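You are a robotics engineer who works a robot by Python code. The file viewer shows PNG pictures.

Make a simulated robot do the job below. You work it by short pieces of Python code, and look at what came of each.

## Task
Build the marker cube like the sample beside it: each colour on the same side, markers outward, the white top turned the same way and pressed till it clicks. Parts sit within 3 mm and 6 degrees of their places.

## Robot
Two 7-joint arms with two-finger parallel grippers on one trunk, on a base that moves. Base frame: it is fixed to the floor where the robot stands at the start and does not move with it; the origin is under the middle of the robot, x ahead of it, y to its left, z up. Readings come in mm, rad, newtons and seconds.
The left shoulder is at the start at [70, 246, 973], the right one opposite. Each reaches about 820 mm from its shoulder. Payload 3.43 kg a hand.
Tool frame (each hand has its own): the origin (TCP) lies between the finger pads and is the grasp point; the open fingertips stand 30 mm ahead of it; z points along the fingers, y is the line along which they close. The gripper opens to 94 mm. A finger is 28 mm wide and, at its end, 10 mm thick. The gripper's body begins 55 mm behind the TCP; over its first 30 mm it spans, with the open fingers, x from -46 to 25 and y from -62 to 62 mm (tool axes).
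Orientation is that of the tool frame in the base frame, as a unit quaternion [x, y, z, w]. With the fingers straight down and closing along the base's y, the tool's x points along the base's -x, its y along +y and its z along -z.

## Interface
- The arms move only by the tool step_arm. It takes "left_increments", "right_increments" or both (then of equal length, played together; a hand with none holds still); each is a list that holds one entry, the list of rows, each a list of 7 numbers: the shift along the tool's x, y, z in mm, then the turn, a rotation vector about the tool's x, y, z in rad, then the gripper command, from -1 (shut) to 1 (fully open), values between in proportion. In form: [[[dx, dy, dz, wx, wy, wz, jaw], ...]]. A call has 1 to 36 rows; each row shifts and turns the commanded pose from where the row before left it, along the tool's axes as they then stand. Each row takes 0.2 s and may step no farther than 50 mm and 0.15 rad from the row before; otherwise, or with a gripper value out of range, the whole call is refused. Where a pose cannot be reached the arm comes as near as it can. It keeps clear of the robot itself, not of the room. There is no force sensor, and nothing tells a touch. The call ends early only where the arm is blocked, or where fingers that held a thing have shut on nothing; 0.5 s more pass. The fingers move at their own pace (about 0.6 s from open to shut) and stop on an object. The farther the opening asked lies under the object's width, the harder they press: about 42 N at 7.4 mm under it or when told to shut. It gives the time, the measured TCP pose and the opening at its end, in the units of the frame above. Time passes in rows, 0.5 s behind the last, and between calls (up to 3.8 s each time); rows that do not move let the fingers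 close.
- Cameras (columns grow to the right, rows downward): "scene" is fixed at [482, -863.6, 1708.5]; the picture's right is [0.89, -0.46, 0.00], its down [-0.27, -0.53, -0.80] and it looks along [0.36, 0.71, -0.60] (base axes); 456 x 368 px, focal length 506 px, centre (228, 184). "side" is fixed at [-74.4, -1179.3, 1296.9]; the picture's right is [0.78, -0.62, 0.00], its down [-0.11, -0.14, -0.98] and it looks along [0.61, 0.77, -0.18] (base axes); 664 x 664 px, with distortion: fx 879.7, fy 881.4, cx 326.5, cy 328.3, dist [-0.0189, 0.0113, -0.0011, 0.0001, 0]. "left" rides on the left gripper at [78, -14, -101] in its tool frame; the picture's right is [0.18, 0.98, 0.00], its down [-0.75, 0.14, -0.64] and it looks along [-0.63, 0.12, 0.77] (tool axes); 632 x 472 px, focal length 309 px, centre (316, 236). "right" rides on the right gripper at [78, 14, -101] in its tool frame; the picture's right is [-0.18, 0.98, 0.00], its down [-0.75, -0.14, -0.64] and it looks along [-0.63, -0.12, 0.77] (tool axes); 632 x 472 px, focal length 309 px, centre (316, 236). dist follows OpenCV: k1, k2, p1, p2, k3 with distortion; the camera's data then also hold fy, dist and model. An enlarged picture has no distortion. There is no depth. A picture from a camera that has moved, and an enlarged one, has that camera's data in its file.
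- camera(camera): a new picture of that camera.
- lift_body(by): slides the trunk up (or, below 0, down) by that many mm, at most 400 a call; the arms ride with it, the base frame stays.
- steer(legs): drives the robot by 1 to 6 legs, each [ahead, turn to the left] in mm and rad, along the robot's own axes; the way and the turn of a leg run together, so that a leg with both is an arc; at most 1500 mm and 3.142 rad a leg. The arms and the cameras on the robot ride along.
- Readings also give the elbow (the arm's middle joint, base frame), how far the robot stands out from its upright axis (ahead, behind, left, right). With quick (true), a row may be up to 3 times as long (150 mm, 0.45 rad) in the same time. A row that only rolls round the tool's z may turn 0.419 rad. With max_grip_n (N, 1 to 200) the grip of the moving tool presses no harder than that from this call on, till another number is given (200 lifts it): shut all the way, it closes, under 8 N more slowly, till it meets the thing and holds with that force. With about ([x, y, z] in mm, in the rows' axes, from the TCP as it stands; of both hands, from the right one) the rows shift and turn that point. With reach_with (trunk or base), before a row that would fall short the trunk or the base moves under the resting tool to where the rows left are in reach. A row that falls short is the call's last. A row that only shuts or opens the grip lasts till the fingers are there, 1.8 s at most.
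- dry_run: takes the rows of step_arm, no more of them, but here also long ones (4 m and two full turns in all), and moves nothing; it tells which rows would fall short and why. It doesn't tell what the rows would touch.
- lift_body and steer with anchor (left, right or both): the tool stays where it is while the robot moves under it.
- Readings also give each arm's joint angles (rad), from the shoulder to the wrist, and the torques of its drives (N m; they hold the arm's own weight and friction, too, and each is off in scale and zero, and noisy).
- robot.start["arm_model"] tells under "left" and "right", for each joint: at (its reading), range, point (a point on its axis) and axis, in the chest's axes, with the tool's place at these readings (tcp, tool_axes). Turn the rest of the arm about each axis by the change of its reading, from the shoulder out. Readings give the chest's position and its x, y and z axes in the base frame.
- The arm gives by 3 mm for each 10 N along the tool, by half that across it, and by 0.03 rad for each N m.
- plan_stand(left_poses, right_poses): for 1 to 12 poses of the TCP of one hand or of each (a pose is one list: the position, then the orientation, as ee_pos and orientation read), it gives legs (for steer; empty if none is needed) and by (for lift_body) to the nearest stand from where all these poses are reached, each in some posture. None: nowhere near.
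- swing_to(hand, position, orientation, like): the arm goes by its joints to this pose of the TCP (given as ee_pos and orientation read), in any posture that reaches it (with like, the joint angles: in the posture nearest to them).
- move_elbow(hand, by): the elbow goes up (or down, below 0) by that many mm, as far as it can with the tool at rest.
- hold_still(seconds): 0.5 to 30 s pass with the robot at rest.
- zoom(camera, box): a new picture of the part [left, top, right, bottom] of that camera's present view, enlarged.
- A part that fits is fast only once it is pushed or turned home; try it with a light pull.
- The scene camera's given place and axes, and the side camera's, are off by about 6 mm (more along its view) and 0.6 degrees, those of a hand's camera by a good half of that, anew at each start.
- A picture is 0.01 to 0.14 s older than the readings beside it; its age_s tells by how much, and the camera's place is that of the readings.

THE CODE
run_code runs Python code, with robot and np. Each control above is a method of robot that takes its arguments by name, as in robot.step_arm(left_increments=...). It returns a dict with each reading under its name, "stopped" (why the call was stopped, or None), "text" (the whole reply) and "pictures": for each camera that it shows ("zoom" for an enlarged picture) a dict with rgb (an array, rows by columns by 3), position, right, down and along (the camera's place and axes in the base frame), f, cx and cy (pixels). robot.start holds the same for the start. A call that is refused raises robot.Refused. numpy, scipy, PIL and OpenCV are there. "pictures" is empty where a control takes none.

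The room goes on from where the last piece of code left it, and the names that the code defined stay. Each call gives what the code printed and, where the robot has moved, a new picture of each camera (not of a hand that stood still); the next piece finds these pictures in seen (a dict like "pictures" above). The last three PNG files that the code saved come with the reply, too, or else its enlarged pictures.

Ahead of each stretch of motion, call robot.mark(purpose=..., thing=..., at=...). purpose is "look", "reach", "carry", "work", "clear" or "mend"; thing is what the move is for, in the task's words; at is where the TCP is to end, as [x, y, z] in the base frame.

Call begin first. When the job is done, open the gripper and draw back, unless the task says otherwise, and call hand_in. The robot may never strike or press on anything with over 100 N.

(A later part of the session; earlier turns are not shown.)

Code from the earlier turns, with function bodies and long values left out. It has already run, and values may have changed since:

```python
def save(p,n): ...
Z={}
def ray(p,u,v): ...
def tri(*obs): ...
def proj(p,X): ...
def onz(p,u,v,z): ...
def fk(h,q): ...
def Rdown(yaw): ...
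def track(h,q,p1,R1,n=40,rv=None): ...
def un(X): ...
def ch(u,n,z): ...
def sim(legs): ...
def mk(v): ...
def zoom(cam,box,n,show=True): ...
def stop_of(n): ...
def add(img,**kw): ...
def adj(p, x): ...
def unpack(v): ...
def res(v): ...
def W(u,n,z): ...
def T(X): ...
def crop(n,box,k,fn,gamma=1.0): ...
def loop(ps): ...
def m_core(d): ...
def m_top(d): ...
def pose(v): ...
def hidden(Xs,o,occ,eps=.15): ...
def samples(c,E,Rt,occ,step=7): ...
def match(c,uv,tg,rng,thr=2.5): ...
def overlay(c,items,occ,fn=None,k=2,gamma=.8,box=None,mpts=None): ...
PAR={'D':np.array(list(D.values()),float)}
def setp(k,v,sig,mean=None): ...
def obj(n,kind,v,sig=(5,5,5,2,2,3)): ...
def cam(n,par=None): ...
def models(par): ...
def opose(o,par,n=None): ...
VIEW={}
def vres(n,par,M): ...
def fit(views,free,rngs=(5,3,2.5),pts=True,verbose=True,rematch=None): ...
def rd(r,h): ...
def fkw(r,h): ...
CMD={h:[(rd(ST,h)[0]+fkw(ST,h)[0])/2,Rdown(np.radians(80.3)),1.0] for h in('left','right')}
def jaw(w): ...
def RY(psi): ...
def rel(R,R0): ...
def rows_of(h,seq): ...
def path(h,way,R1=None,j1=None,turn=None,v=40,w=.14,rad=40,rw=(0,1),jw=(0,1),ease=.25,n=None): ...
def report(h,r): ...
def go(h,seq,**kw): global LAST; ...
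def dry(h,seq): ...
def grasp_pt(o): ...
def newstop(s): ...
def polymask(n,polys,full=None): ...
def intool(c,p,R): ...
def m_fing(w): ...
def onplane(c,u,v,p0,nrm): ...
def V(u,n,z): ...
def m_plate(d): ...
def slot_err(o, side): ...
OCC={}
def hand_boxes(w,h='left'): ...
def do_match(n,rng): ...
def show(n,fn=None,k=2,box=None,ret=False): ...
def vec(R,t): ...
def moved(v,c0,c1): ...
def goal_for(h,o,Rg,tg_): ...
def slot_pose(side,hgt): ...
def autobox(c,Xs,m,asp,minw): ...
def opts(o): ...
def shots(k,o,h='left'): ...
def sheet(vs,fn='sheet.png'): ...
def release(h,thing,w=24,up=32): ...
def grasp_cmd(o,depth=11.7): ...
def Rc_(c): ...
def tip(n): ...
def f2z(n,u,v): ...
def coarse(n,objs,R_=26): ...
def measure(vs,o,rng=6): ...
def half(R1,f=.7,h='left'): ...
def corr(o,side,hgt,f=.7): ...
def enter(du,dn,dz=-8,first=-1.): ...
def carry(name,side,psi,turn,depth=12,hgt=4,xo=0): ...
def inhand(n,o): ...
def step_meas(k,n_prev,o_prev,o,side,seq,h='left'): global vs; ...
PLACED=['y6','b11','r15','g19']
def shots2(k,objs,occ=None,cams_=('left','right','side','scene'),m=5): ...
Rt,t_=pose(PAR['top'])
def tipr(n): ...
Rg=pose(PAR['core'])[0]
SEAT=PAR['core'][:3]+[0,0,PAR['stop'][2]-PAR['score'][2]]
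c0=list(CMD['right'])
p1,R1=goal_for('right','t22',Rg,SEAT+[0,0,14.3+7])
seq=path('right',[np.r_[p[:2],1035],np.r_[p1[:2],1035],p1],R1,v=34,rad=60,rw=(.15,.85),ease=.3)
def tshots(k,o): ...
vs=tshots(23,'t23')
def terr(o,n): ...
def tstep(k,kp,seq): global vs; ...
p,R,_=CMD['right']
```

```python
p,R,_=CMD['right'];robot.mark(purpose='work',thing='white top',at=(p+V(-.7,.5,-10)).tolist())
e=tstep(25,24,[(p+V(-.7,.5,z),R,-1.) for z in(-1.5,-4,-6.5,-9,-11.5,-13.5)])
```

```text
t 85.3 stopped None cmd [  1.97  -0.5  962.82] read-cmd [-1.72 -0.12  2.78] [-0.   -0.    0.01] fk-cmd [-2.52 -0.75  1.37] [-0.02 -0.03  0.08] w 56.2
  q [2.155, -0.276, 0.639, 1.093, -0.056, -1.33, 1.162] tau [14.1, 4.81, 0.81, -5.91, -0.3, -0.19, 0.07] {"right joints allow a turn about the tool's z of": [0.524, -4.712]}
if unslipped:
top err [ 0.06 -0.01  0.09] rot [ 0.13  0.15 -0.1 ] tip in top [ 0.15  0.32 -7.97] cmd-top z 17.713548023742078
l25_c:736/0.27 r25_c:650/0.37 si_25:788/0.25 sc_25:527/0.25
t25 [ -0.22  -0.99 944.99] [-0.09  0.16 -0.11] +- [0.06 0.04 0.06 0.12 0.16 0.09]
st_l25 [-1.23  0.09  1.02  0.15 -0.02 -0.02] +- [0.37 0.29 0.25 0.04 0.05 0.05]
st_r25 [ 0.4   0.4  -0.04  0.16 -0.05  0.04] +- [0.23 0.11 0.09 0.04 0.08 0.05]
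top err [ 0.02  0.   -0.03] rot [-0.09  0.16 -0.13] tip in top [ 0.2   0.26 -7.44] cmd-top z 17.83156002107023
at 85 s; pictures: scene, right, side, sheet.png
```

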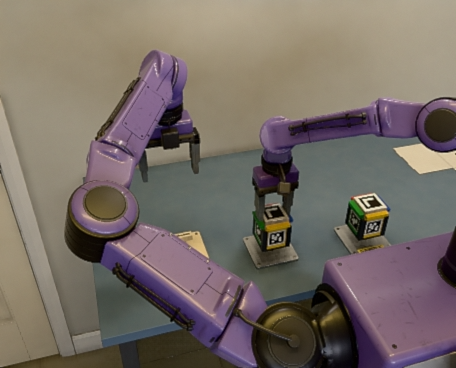

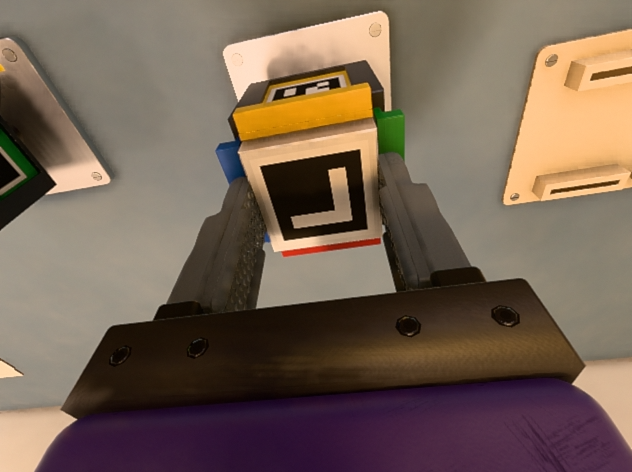

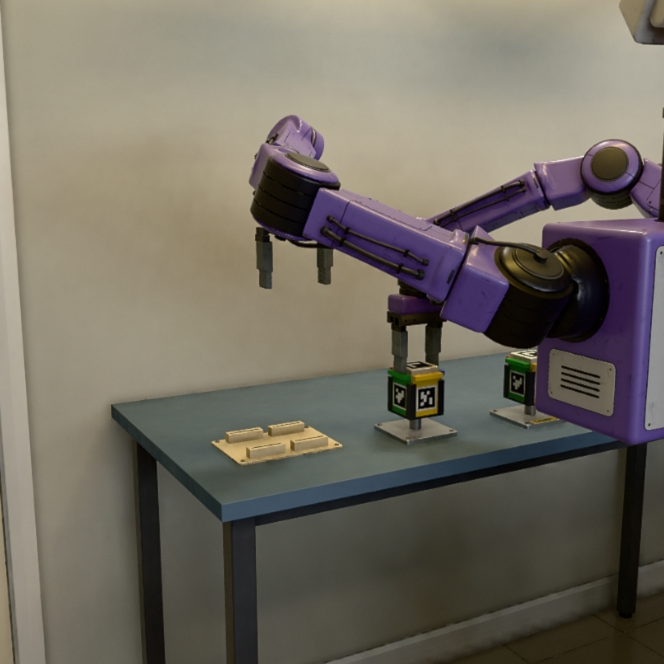

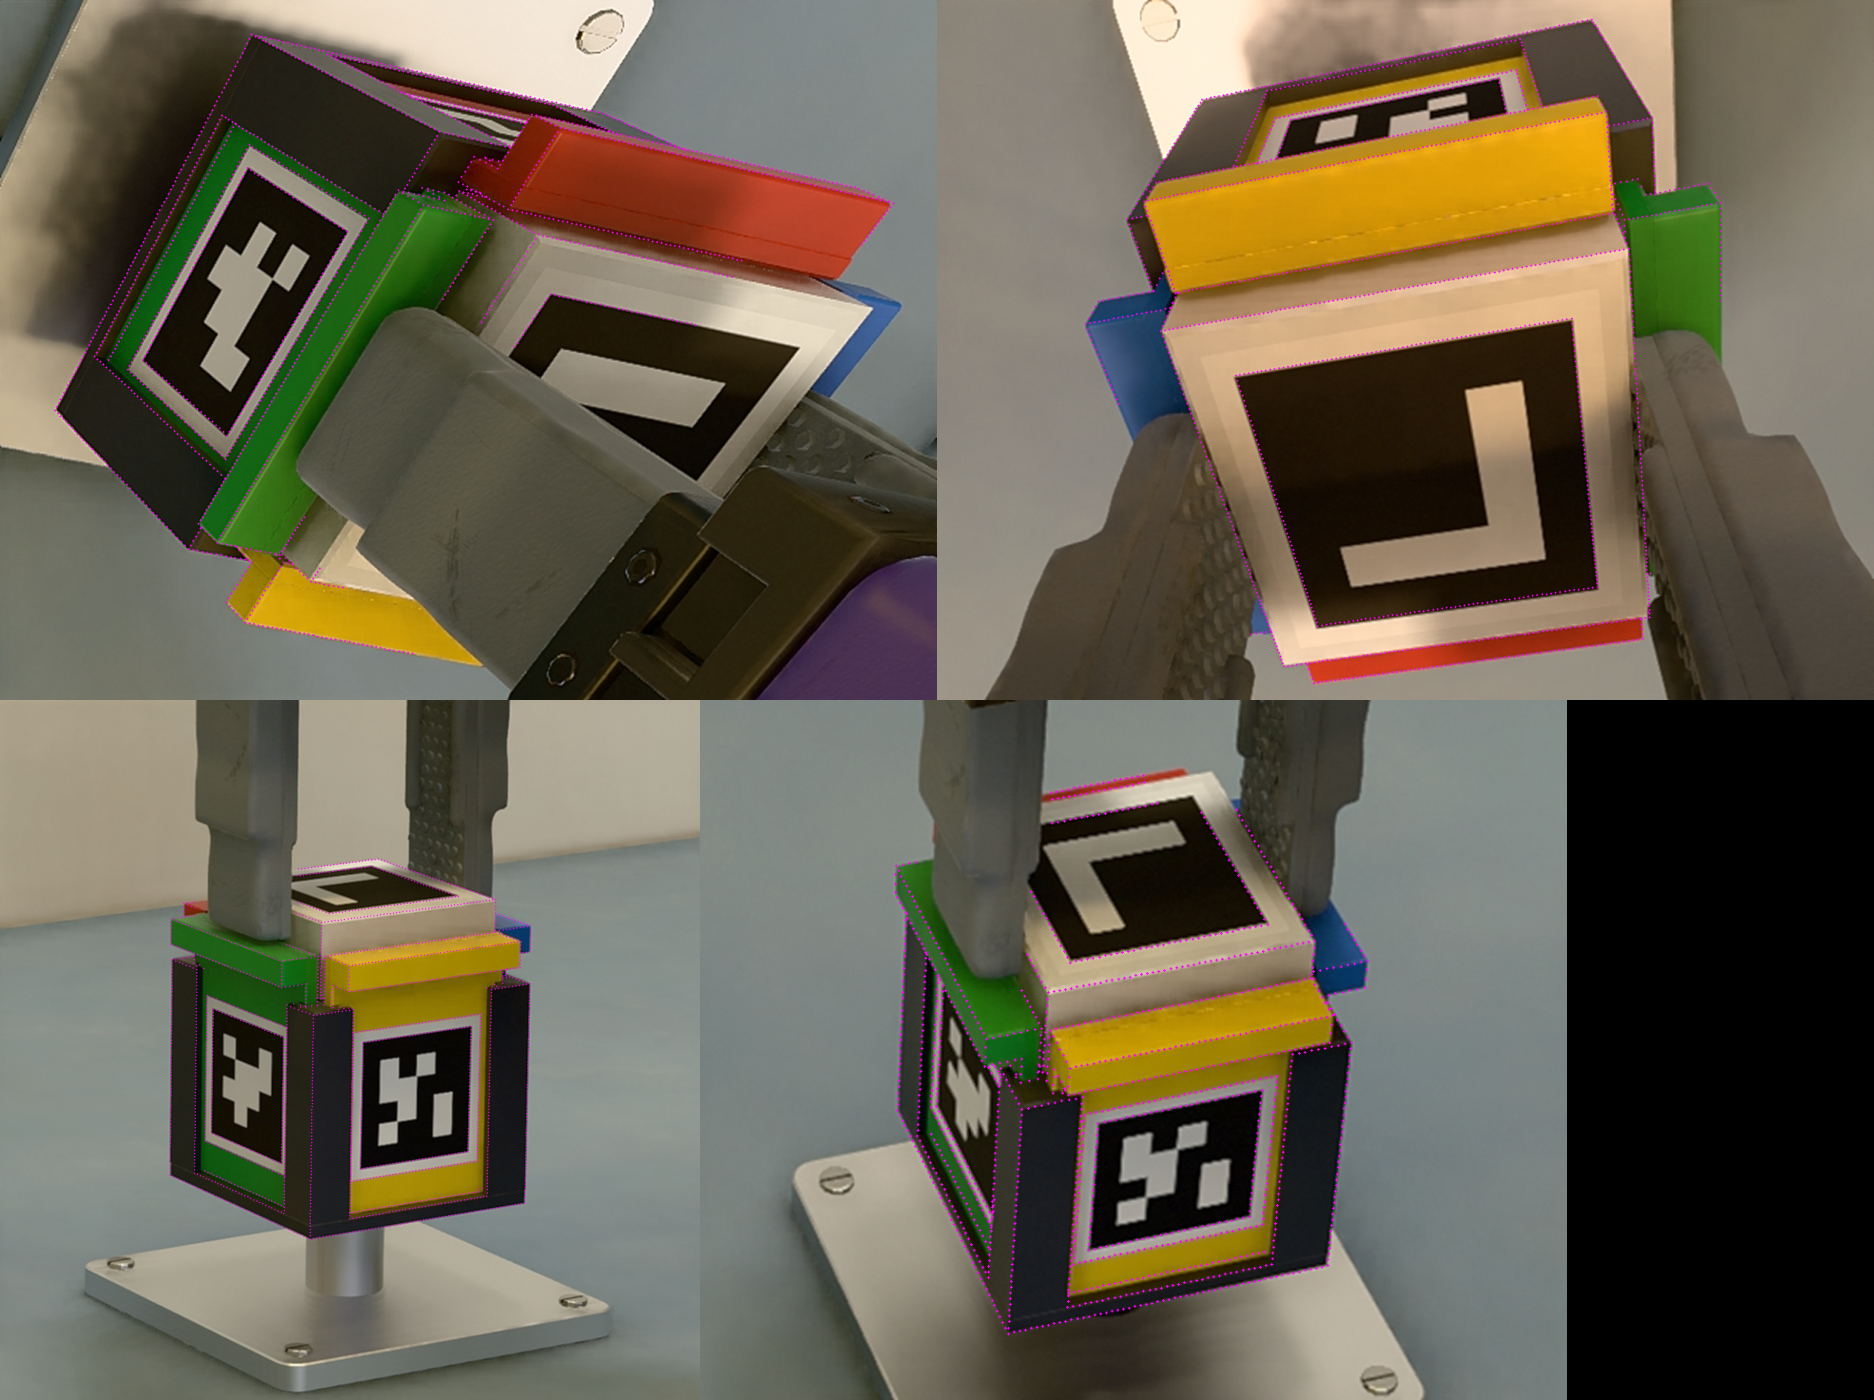

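```python
p,R,_=CMD['right']
e=tstep(26,25,[(p+V(0,0,z),R,-1.) for z in(-2.2,-4.4,-6.5)])
```

```text
t 86.1 stopped None cmd [  1.97  -0.5  956.32] read-cmd [-1.72 -0.12  9.28] [0.07 0.09 0.01] fk-cmd [-0.45 -0.34  9.26] [ 0.14  0.07 -0.11] w 56.2
  q [2.128, -0.244, 0.691, 1.089, -0.126, -1.349, 1.203] tau [8.32, 3.42, -0.43, -0.57, -0.42, 0.07, 0.12] {"right joints allow a turn about the tool's z of": [0.698, -4.712]}
if unslipped:
top err [-0.    0.07 -0.4 ] rot [-0.09  0.14 -0.15] tip in top [ 0.2   0.26 -7.44] cmd-top z 11.698902340130417
l26_c:729/0.26 r26_c:648/0.37 si_26:788/0.25 sc_26:526/0.25
t26 [ -0.23  -1.02 945.01] [-0.08  0.21 -0.11] +- [0.06 0.04 0.06 0.11 0.16 0.09]
st_l26 [-1.58 -1.62  0.66  0.15 -0.01 -0.05] +- [0.37 0.3  0.26 0.04 0.05 0.05]
st_r26 [ 0.48  0.39 -0.01  0.18 -0.09  0.03] +- [0.23 0.11 0.09 0.04 0.08 0.05]
top err [-0.   -0.02 -0.01] rot [-0.09  0.21 -0.13] tip in top [ 0.2   0.28 -7.45] cmd-top z 11.314077900168968
at 86 s; pictures: scene, side, sheet.png
```

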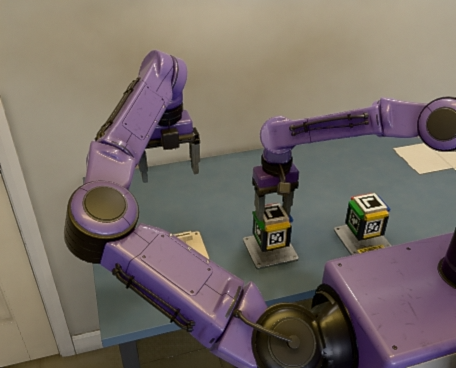

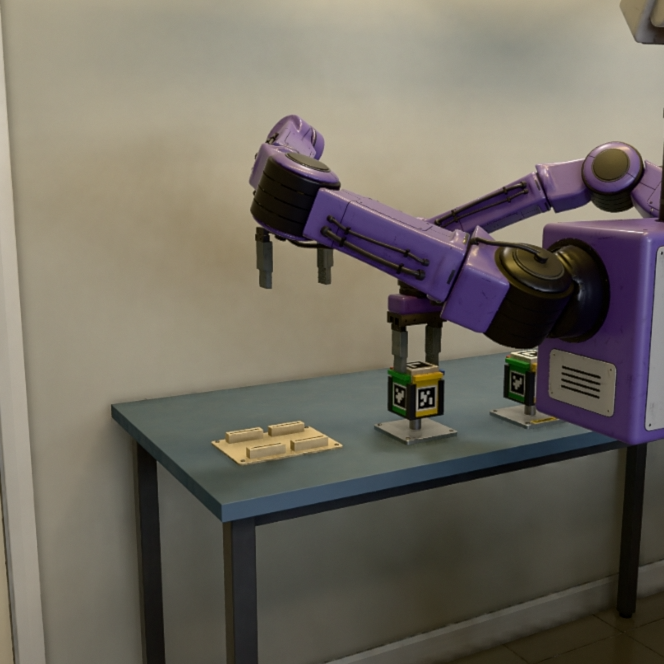

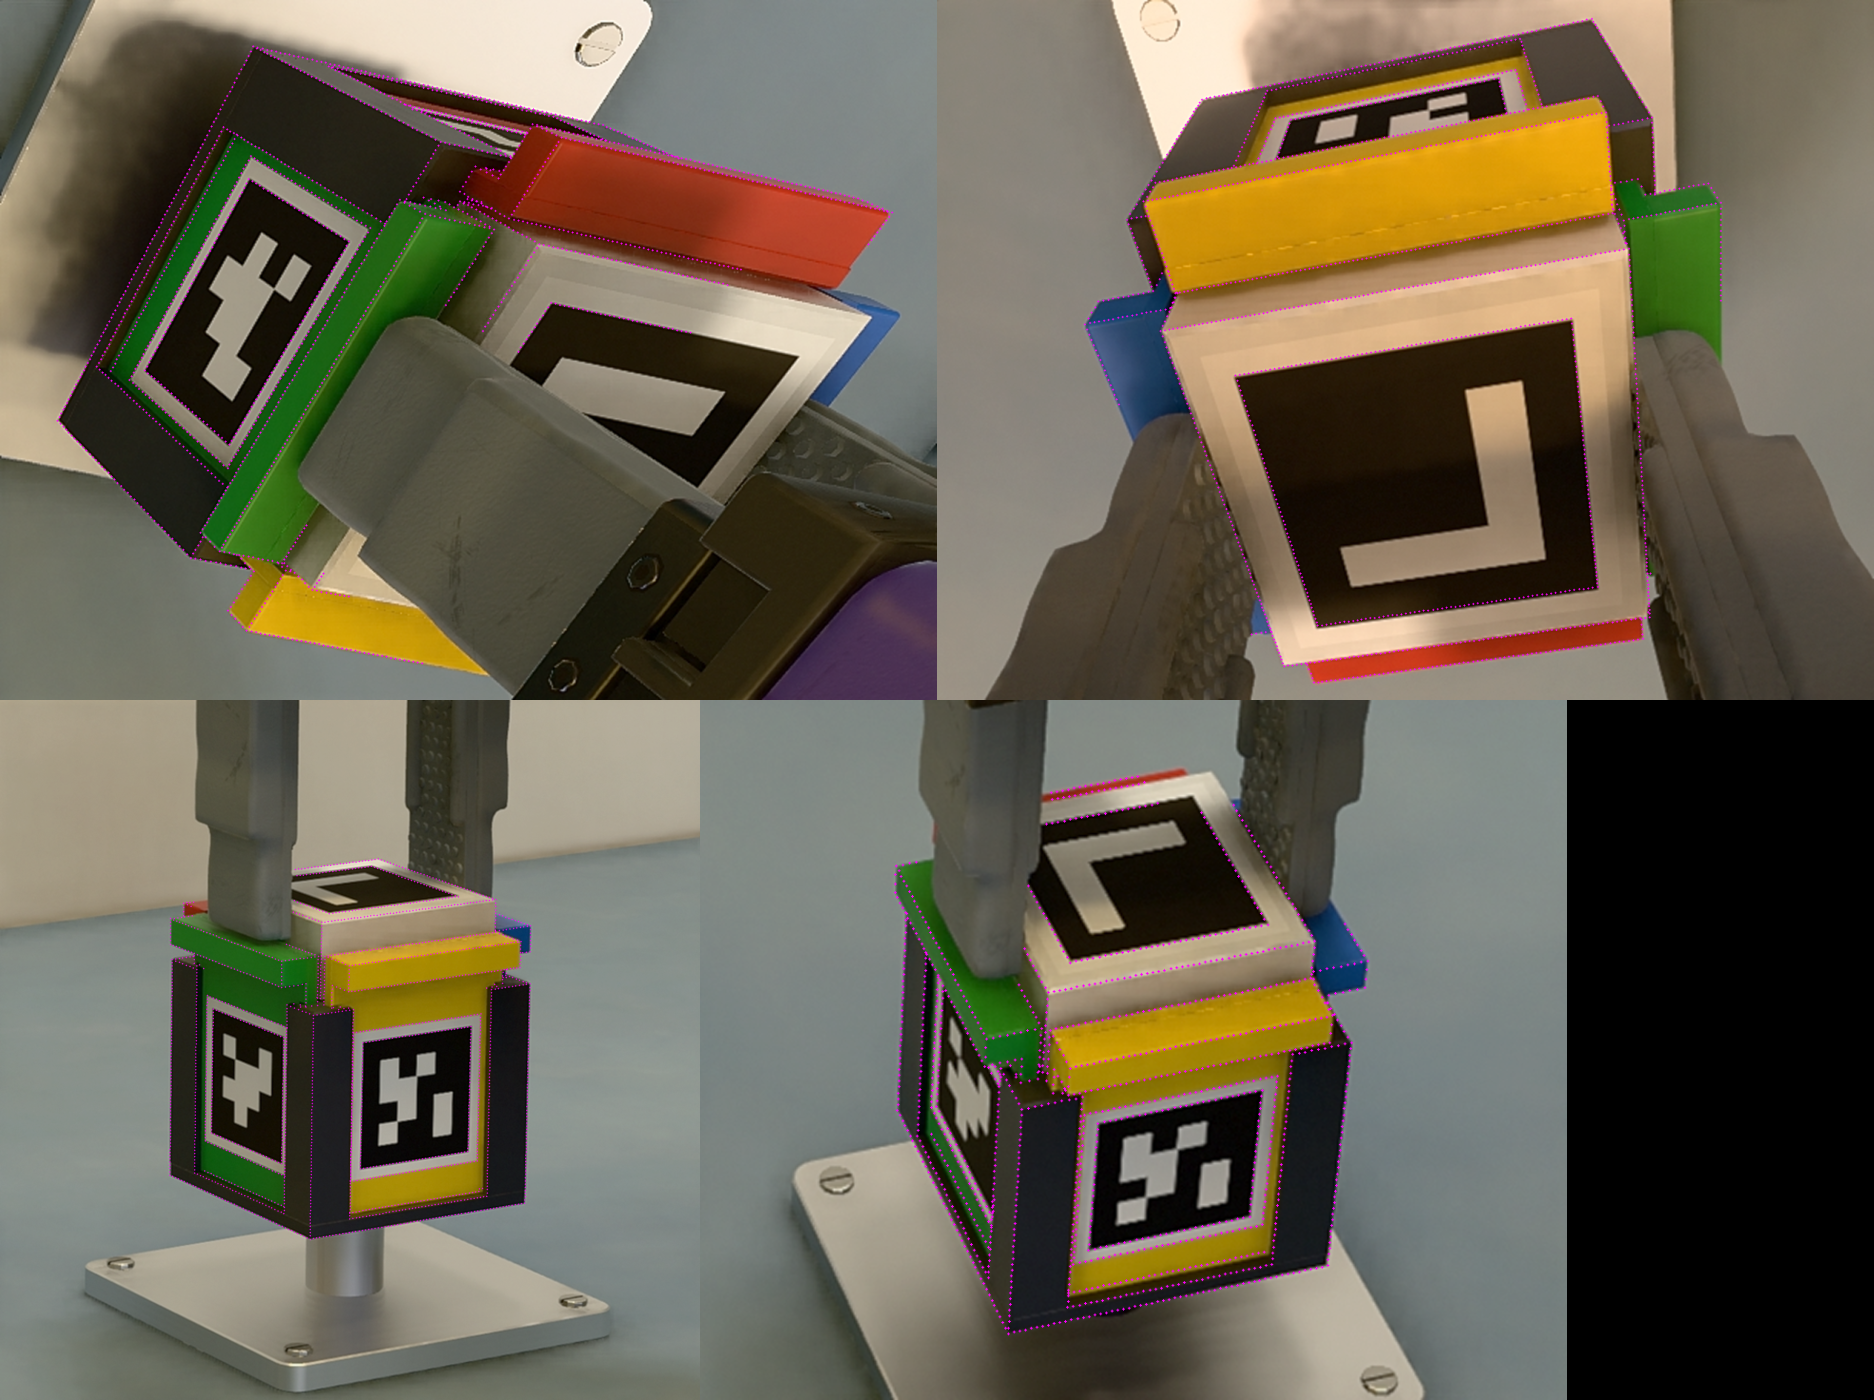

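```python
p,R,_=CMD['right']
e=tstep(27,26,[(p+V(0,0,z),R,-1.) for z in(4,8,11,12.8)])
```

```text
t 87.1 stopped None cmd [  1.97  -0.5  969.12] read-cmd [-1.74 -0.03 -3.52] [-0.   -0.    0.01] fk-cmd [-0.71 -1.14 -4.36] [-0.01  0.09 -0.05] w 56.2
  q [2.138, -0.244, 0.691, 1.101, -0.122, -1.344, 1.203] tau [20.17, 7.18, 2.01, -7.69, -0.49, -0.24, 0.16] {"right joints allow a turn about the tool's z of": [0.698, -4.887]}
if unslipped:
top err [ 0.03  0.09 -0.37] rot [-0.19  0.22 -0.11] tip in top [ 0.2   0.28 -7.45] cmd-top z 24.47067570056538
l27_c:773/0.25 r27_c:618/0.32 si_27:814/0.25 sc_27:527/0.46
t27 [ -0.2   -1.01 945.05] [-0.25  0.3  -0.13] +- [0.06 0.04 0.06 0.11 0.14 0.08]
st_l27 [-2.   -0.44  0.78  0.13 -0.09 -0.01] +- [0.36 0.29 0.25 0.04 0.05 0.04]
st_r27 [ 0.35  0.4  -0.    0.17 -0.05  0.05] +- [0.24 0.12 0.09 0.04 0.08 0.05]
top err [ 0.03 -0.01  0.03] rot [-0.25  0.3  -0.14] tip in top [ 0.2   0.32 -7.49] cmd-top z 24.067003774057753
at 87 s; pictures: scene, side, sheet.png
```

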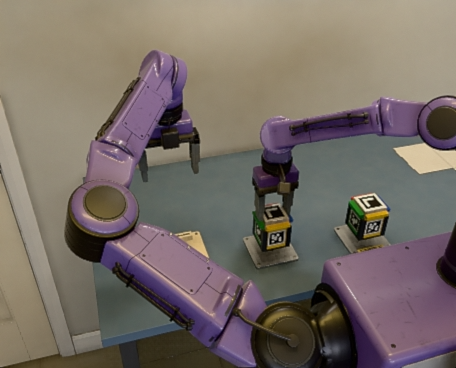

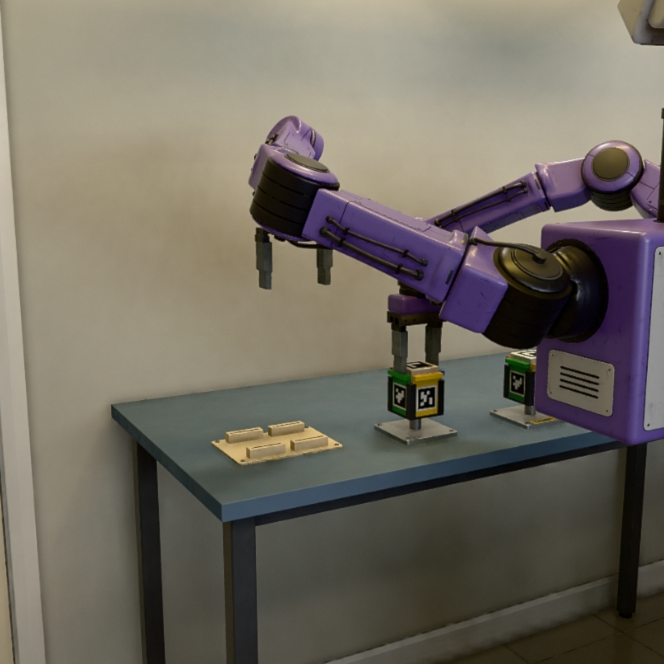

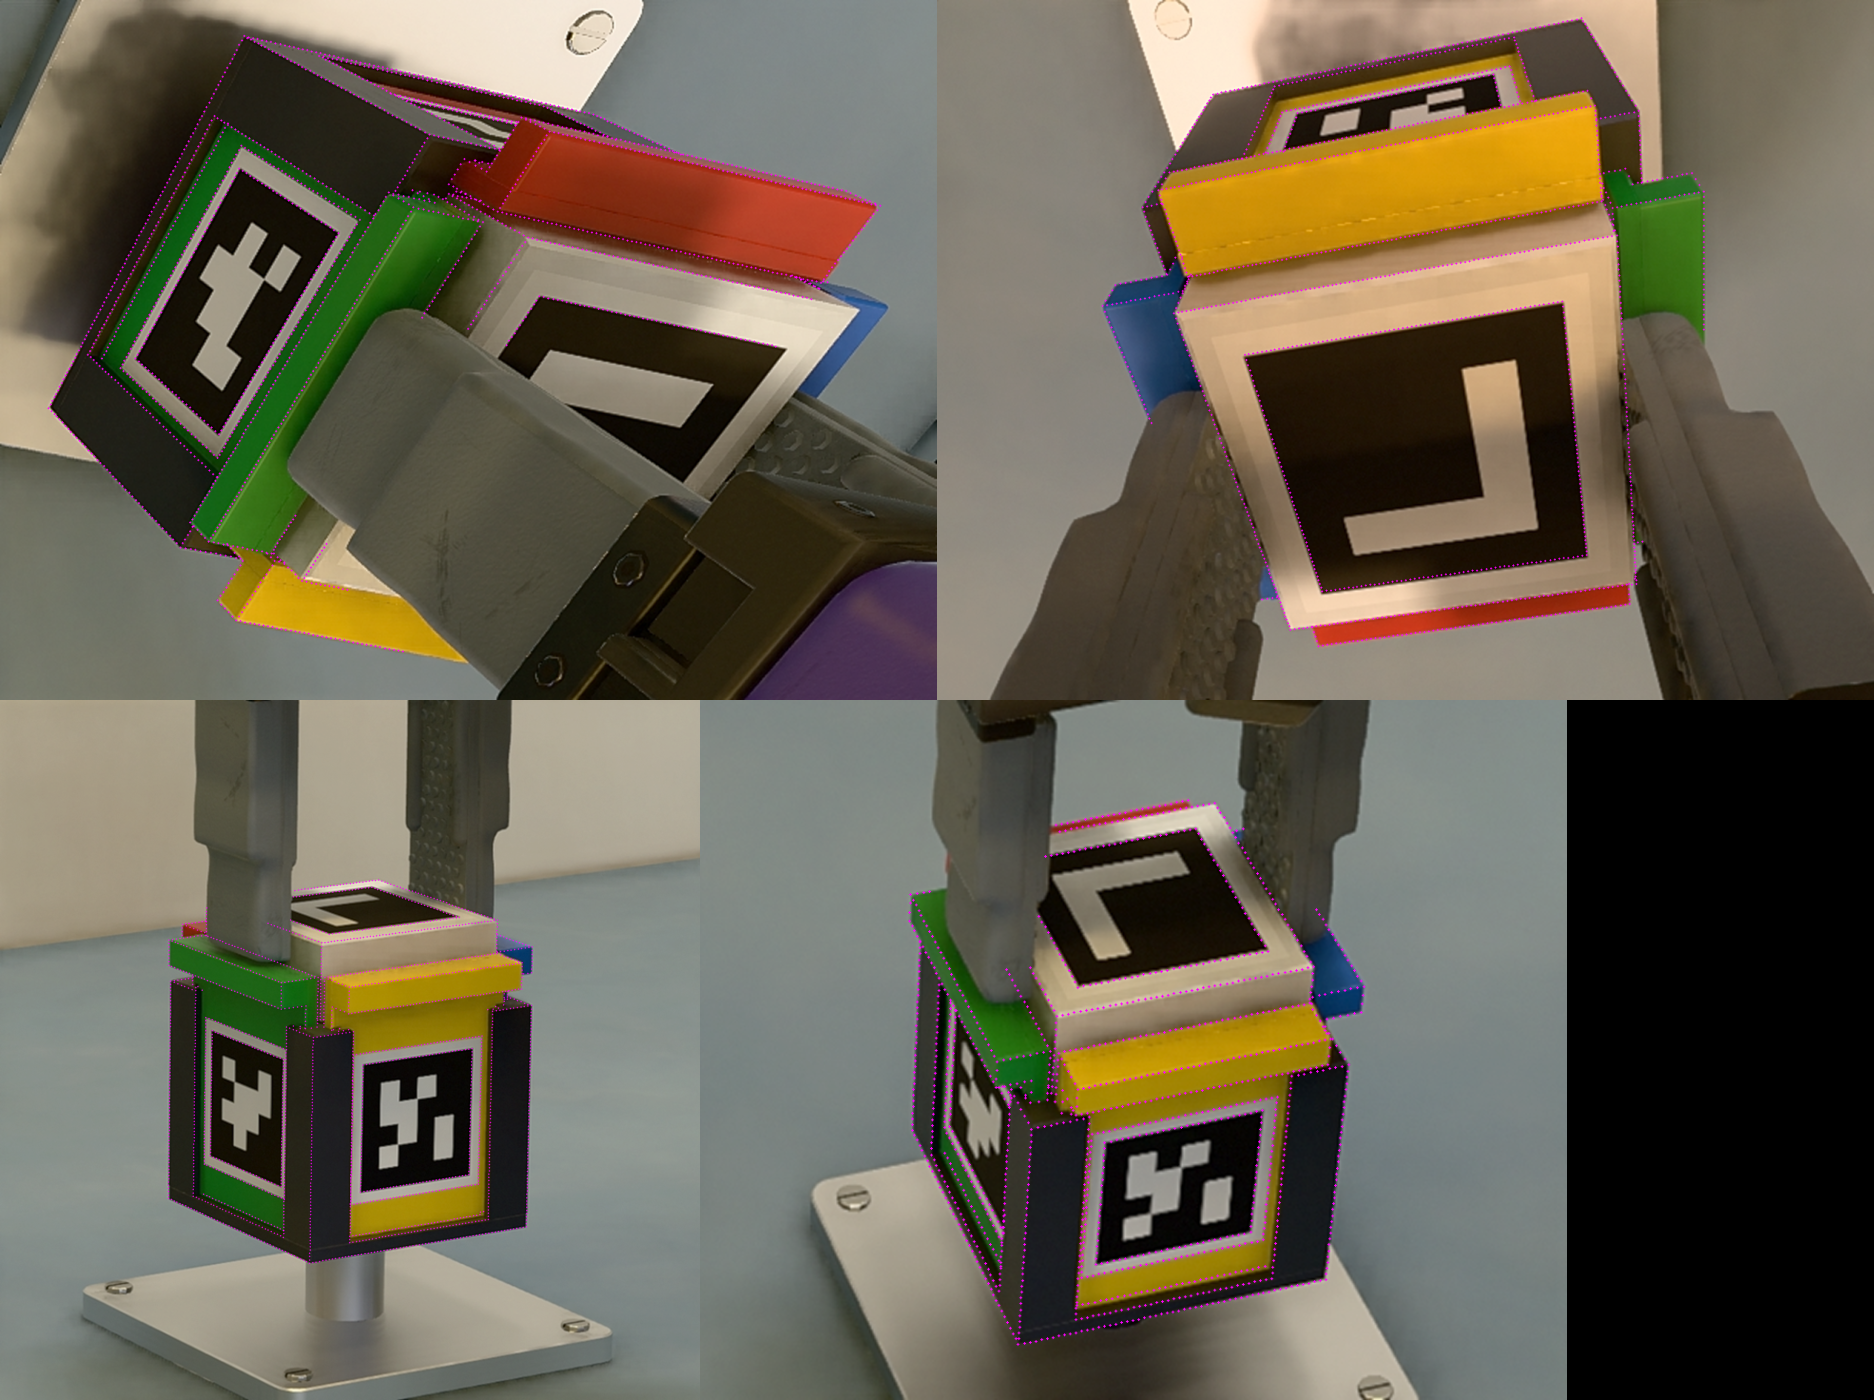

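```python
p,R,_=CMD['right'];park=W(110,-90,1130)
robot.mark(purpose='clear',thing='white top',at=park.tolist())
CMD['right'][2]=jaw(76)
seq=[(p,R,jaw(76))]+path('right',[p+[0,0,75],park],RY(0),1.0,v=32,rad=40,jw=(.1,.7),ease=.35)
go('right',seq)
obj('t28','top',PAR['t27'],(3,3,3,.7,.7,.7))
vs=shots2(28,['core']+PLACED+['t28'])
for n in vs[:2]:coarse(n,VIEW[n]);fit([n],['st_'+stop_of(n)],rngs=(6,3),verbose=False)
fit(vs,['st_l28','st_r28','t28']+PLACED,rngs=(3,2.5))
for o,s in zip(PLACED,[(0,-1),(1,0),(0,1),(-1,0)]):slot_err(o,s)
print(T(PAR['t28'])-T(SEAT),rel(pose(PAR['t28'])[0],Rg))
zoom('scene',[235,180,405,275],'sc_fin');save(Z['si_28'],'si_fin.png')
```

```text
t 90.0 stopped None cmd [ 110.  -90. 1130.] read-cmd [-0.62  0.92 -2.3 ] [0.07 0.09 0.03] fk-cmd [ 2.22  2.05 -2.02] [ 0.06  0.04 -0.05] w 92.3
  q [2.674, 0.176, 0.764, 1.66, -0.021, -1.51, 1.264] tau [11.98, 3.59, 3.0, -6.78, -0.02, -0.13, 0.17] {"right joints allow a turn about the tool's z of": [2.269, -5.585]}
l28_c:1035/0.28 r28_c:803/0.26 si_28:847/0.25 sc_28:607/0.26
st_l28 [-1.1  -0.85  0.4   0.11 -0.1  -0.06] +- [0.35 0.35 0.26 0.05 0.05 0.05]
st_r28 [ 0.47  0.27  0.67 -0.03 -0.   -0.08] +- [0.37 0.32 0.26 0.05 0.06 0.05]
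t28 [ -0.27  -1.01 944.8 ] [ 0.24 -0.03 -0.15] +- [0.05 0.05 0.05 0.1  0.1  0.07]
y6 [ -0.32 -32.93 935.86] [ -0.39  -0.01 180.05] +- [0.07 0.05 0.04 0.07 0.08 0.1 ]
b11 [ 31.53  -0.73 935.87] [ -0.23   0.05 -90.04] +- [0.08 0.09 0.09 0.1  0.16 0.14]
r15 [ -0.28  30.79 935.6 ] [-0.09  0.09 -0.18] +- [0.13 0.06 0.12 0.1  0.18 0.11]
g19 [-31.98  -1.37 935.81] [ 0.15  0.04 90.02] +- [0.06 0.06 0.05 0.07 0.08 0.09]
bottom err [ -0.1   -0.04 -58.82] top err [-0.09 -0.53 14.38] rot err [0.39 0.01 0.03]
bottom err [  0.07   0.34 -58.81] top err [ 0.36  0.27 14.39] rot err [ 0.05  0.23 -0.05]
bottom err [ -0.16   0.28 -59.08] top err [-0.05  0.39 14.12] rot err [-0.09  0.09 -0.19]
bottom err [ -0.55  -0.42 -58.87] top err [-0.35 -0.37 14.33] rot err [-0.04  0.15  0.  ]
[-0.04 -0.01 -0.22] [ 0.24 -0.03 -0.16]
at 90 s; pictures: scene, right, side, sc_fin.png, si_fin.png
```

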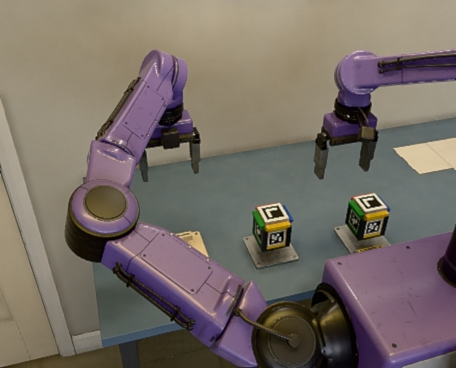

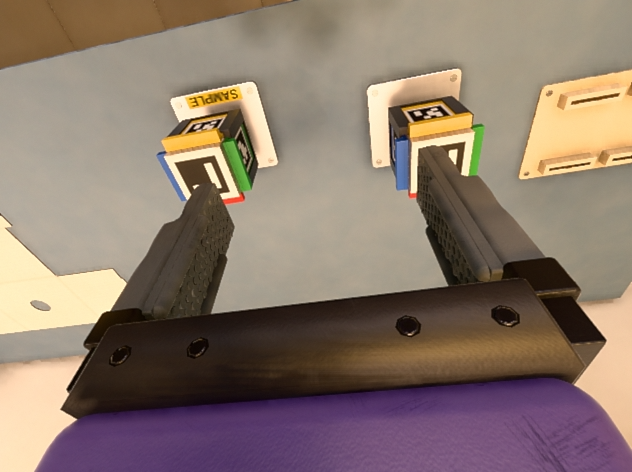

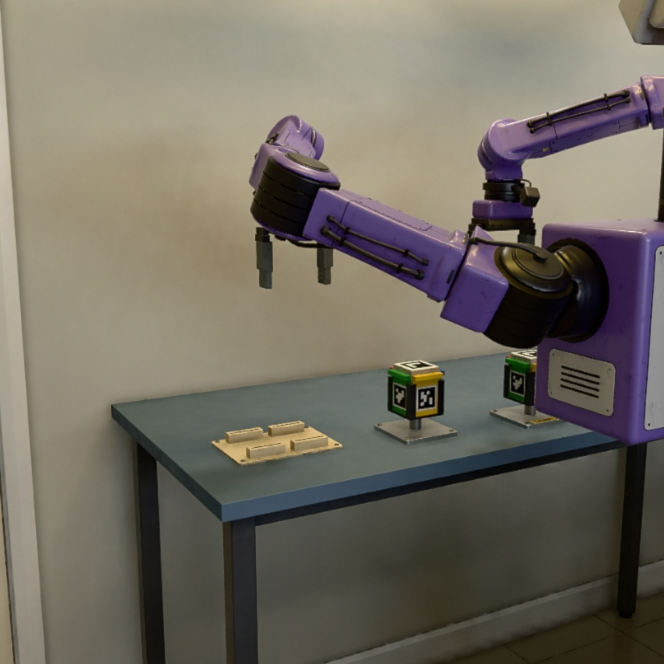

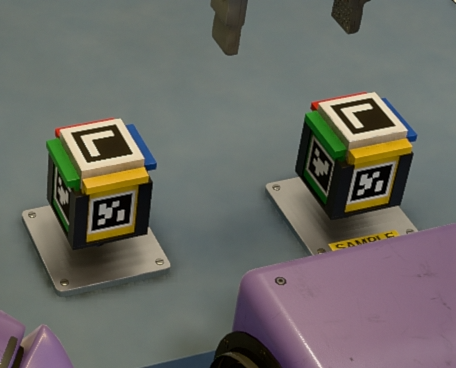

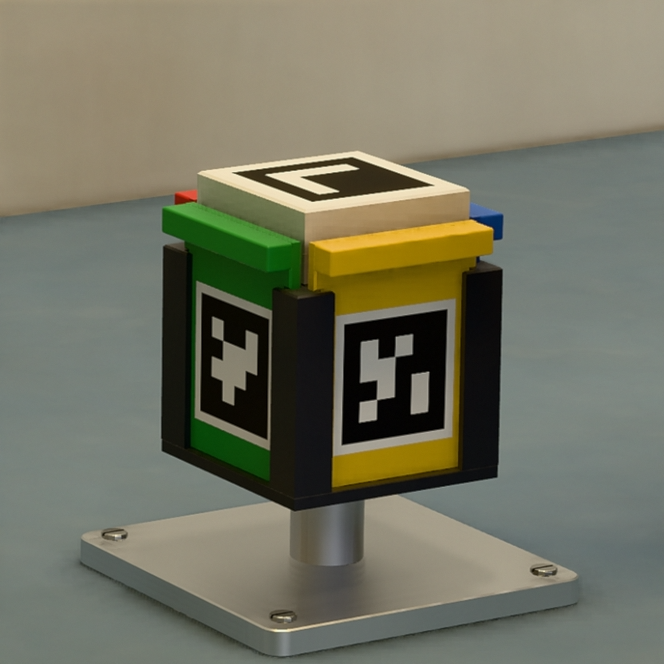

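Request:
hand_in()

```text
Handed in.
```

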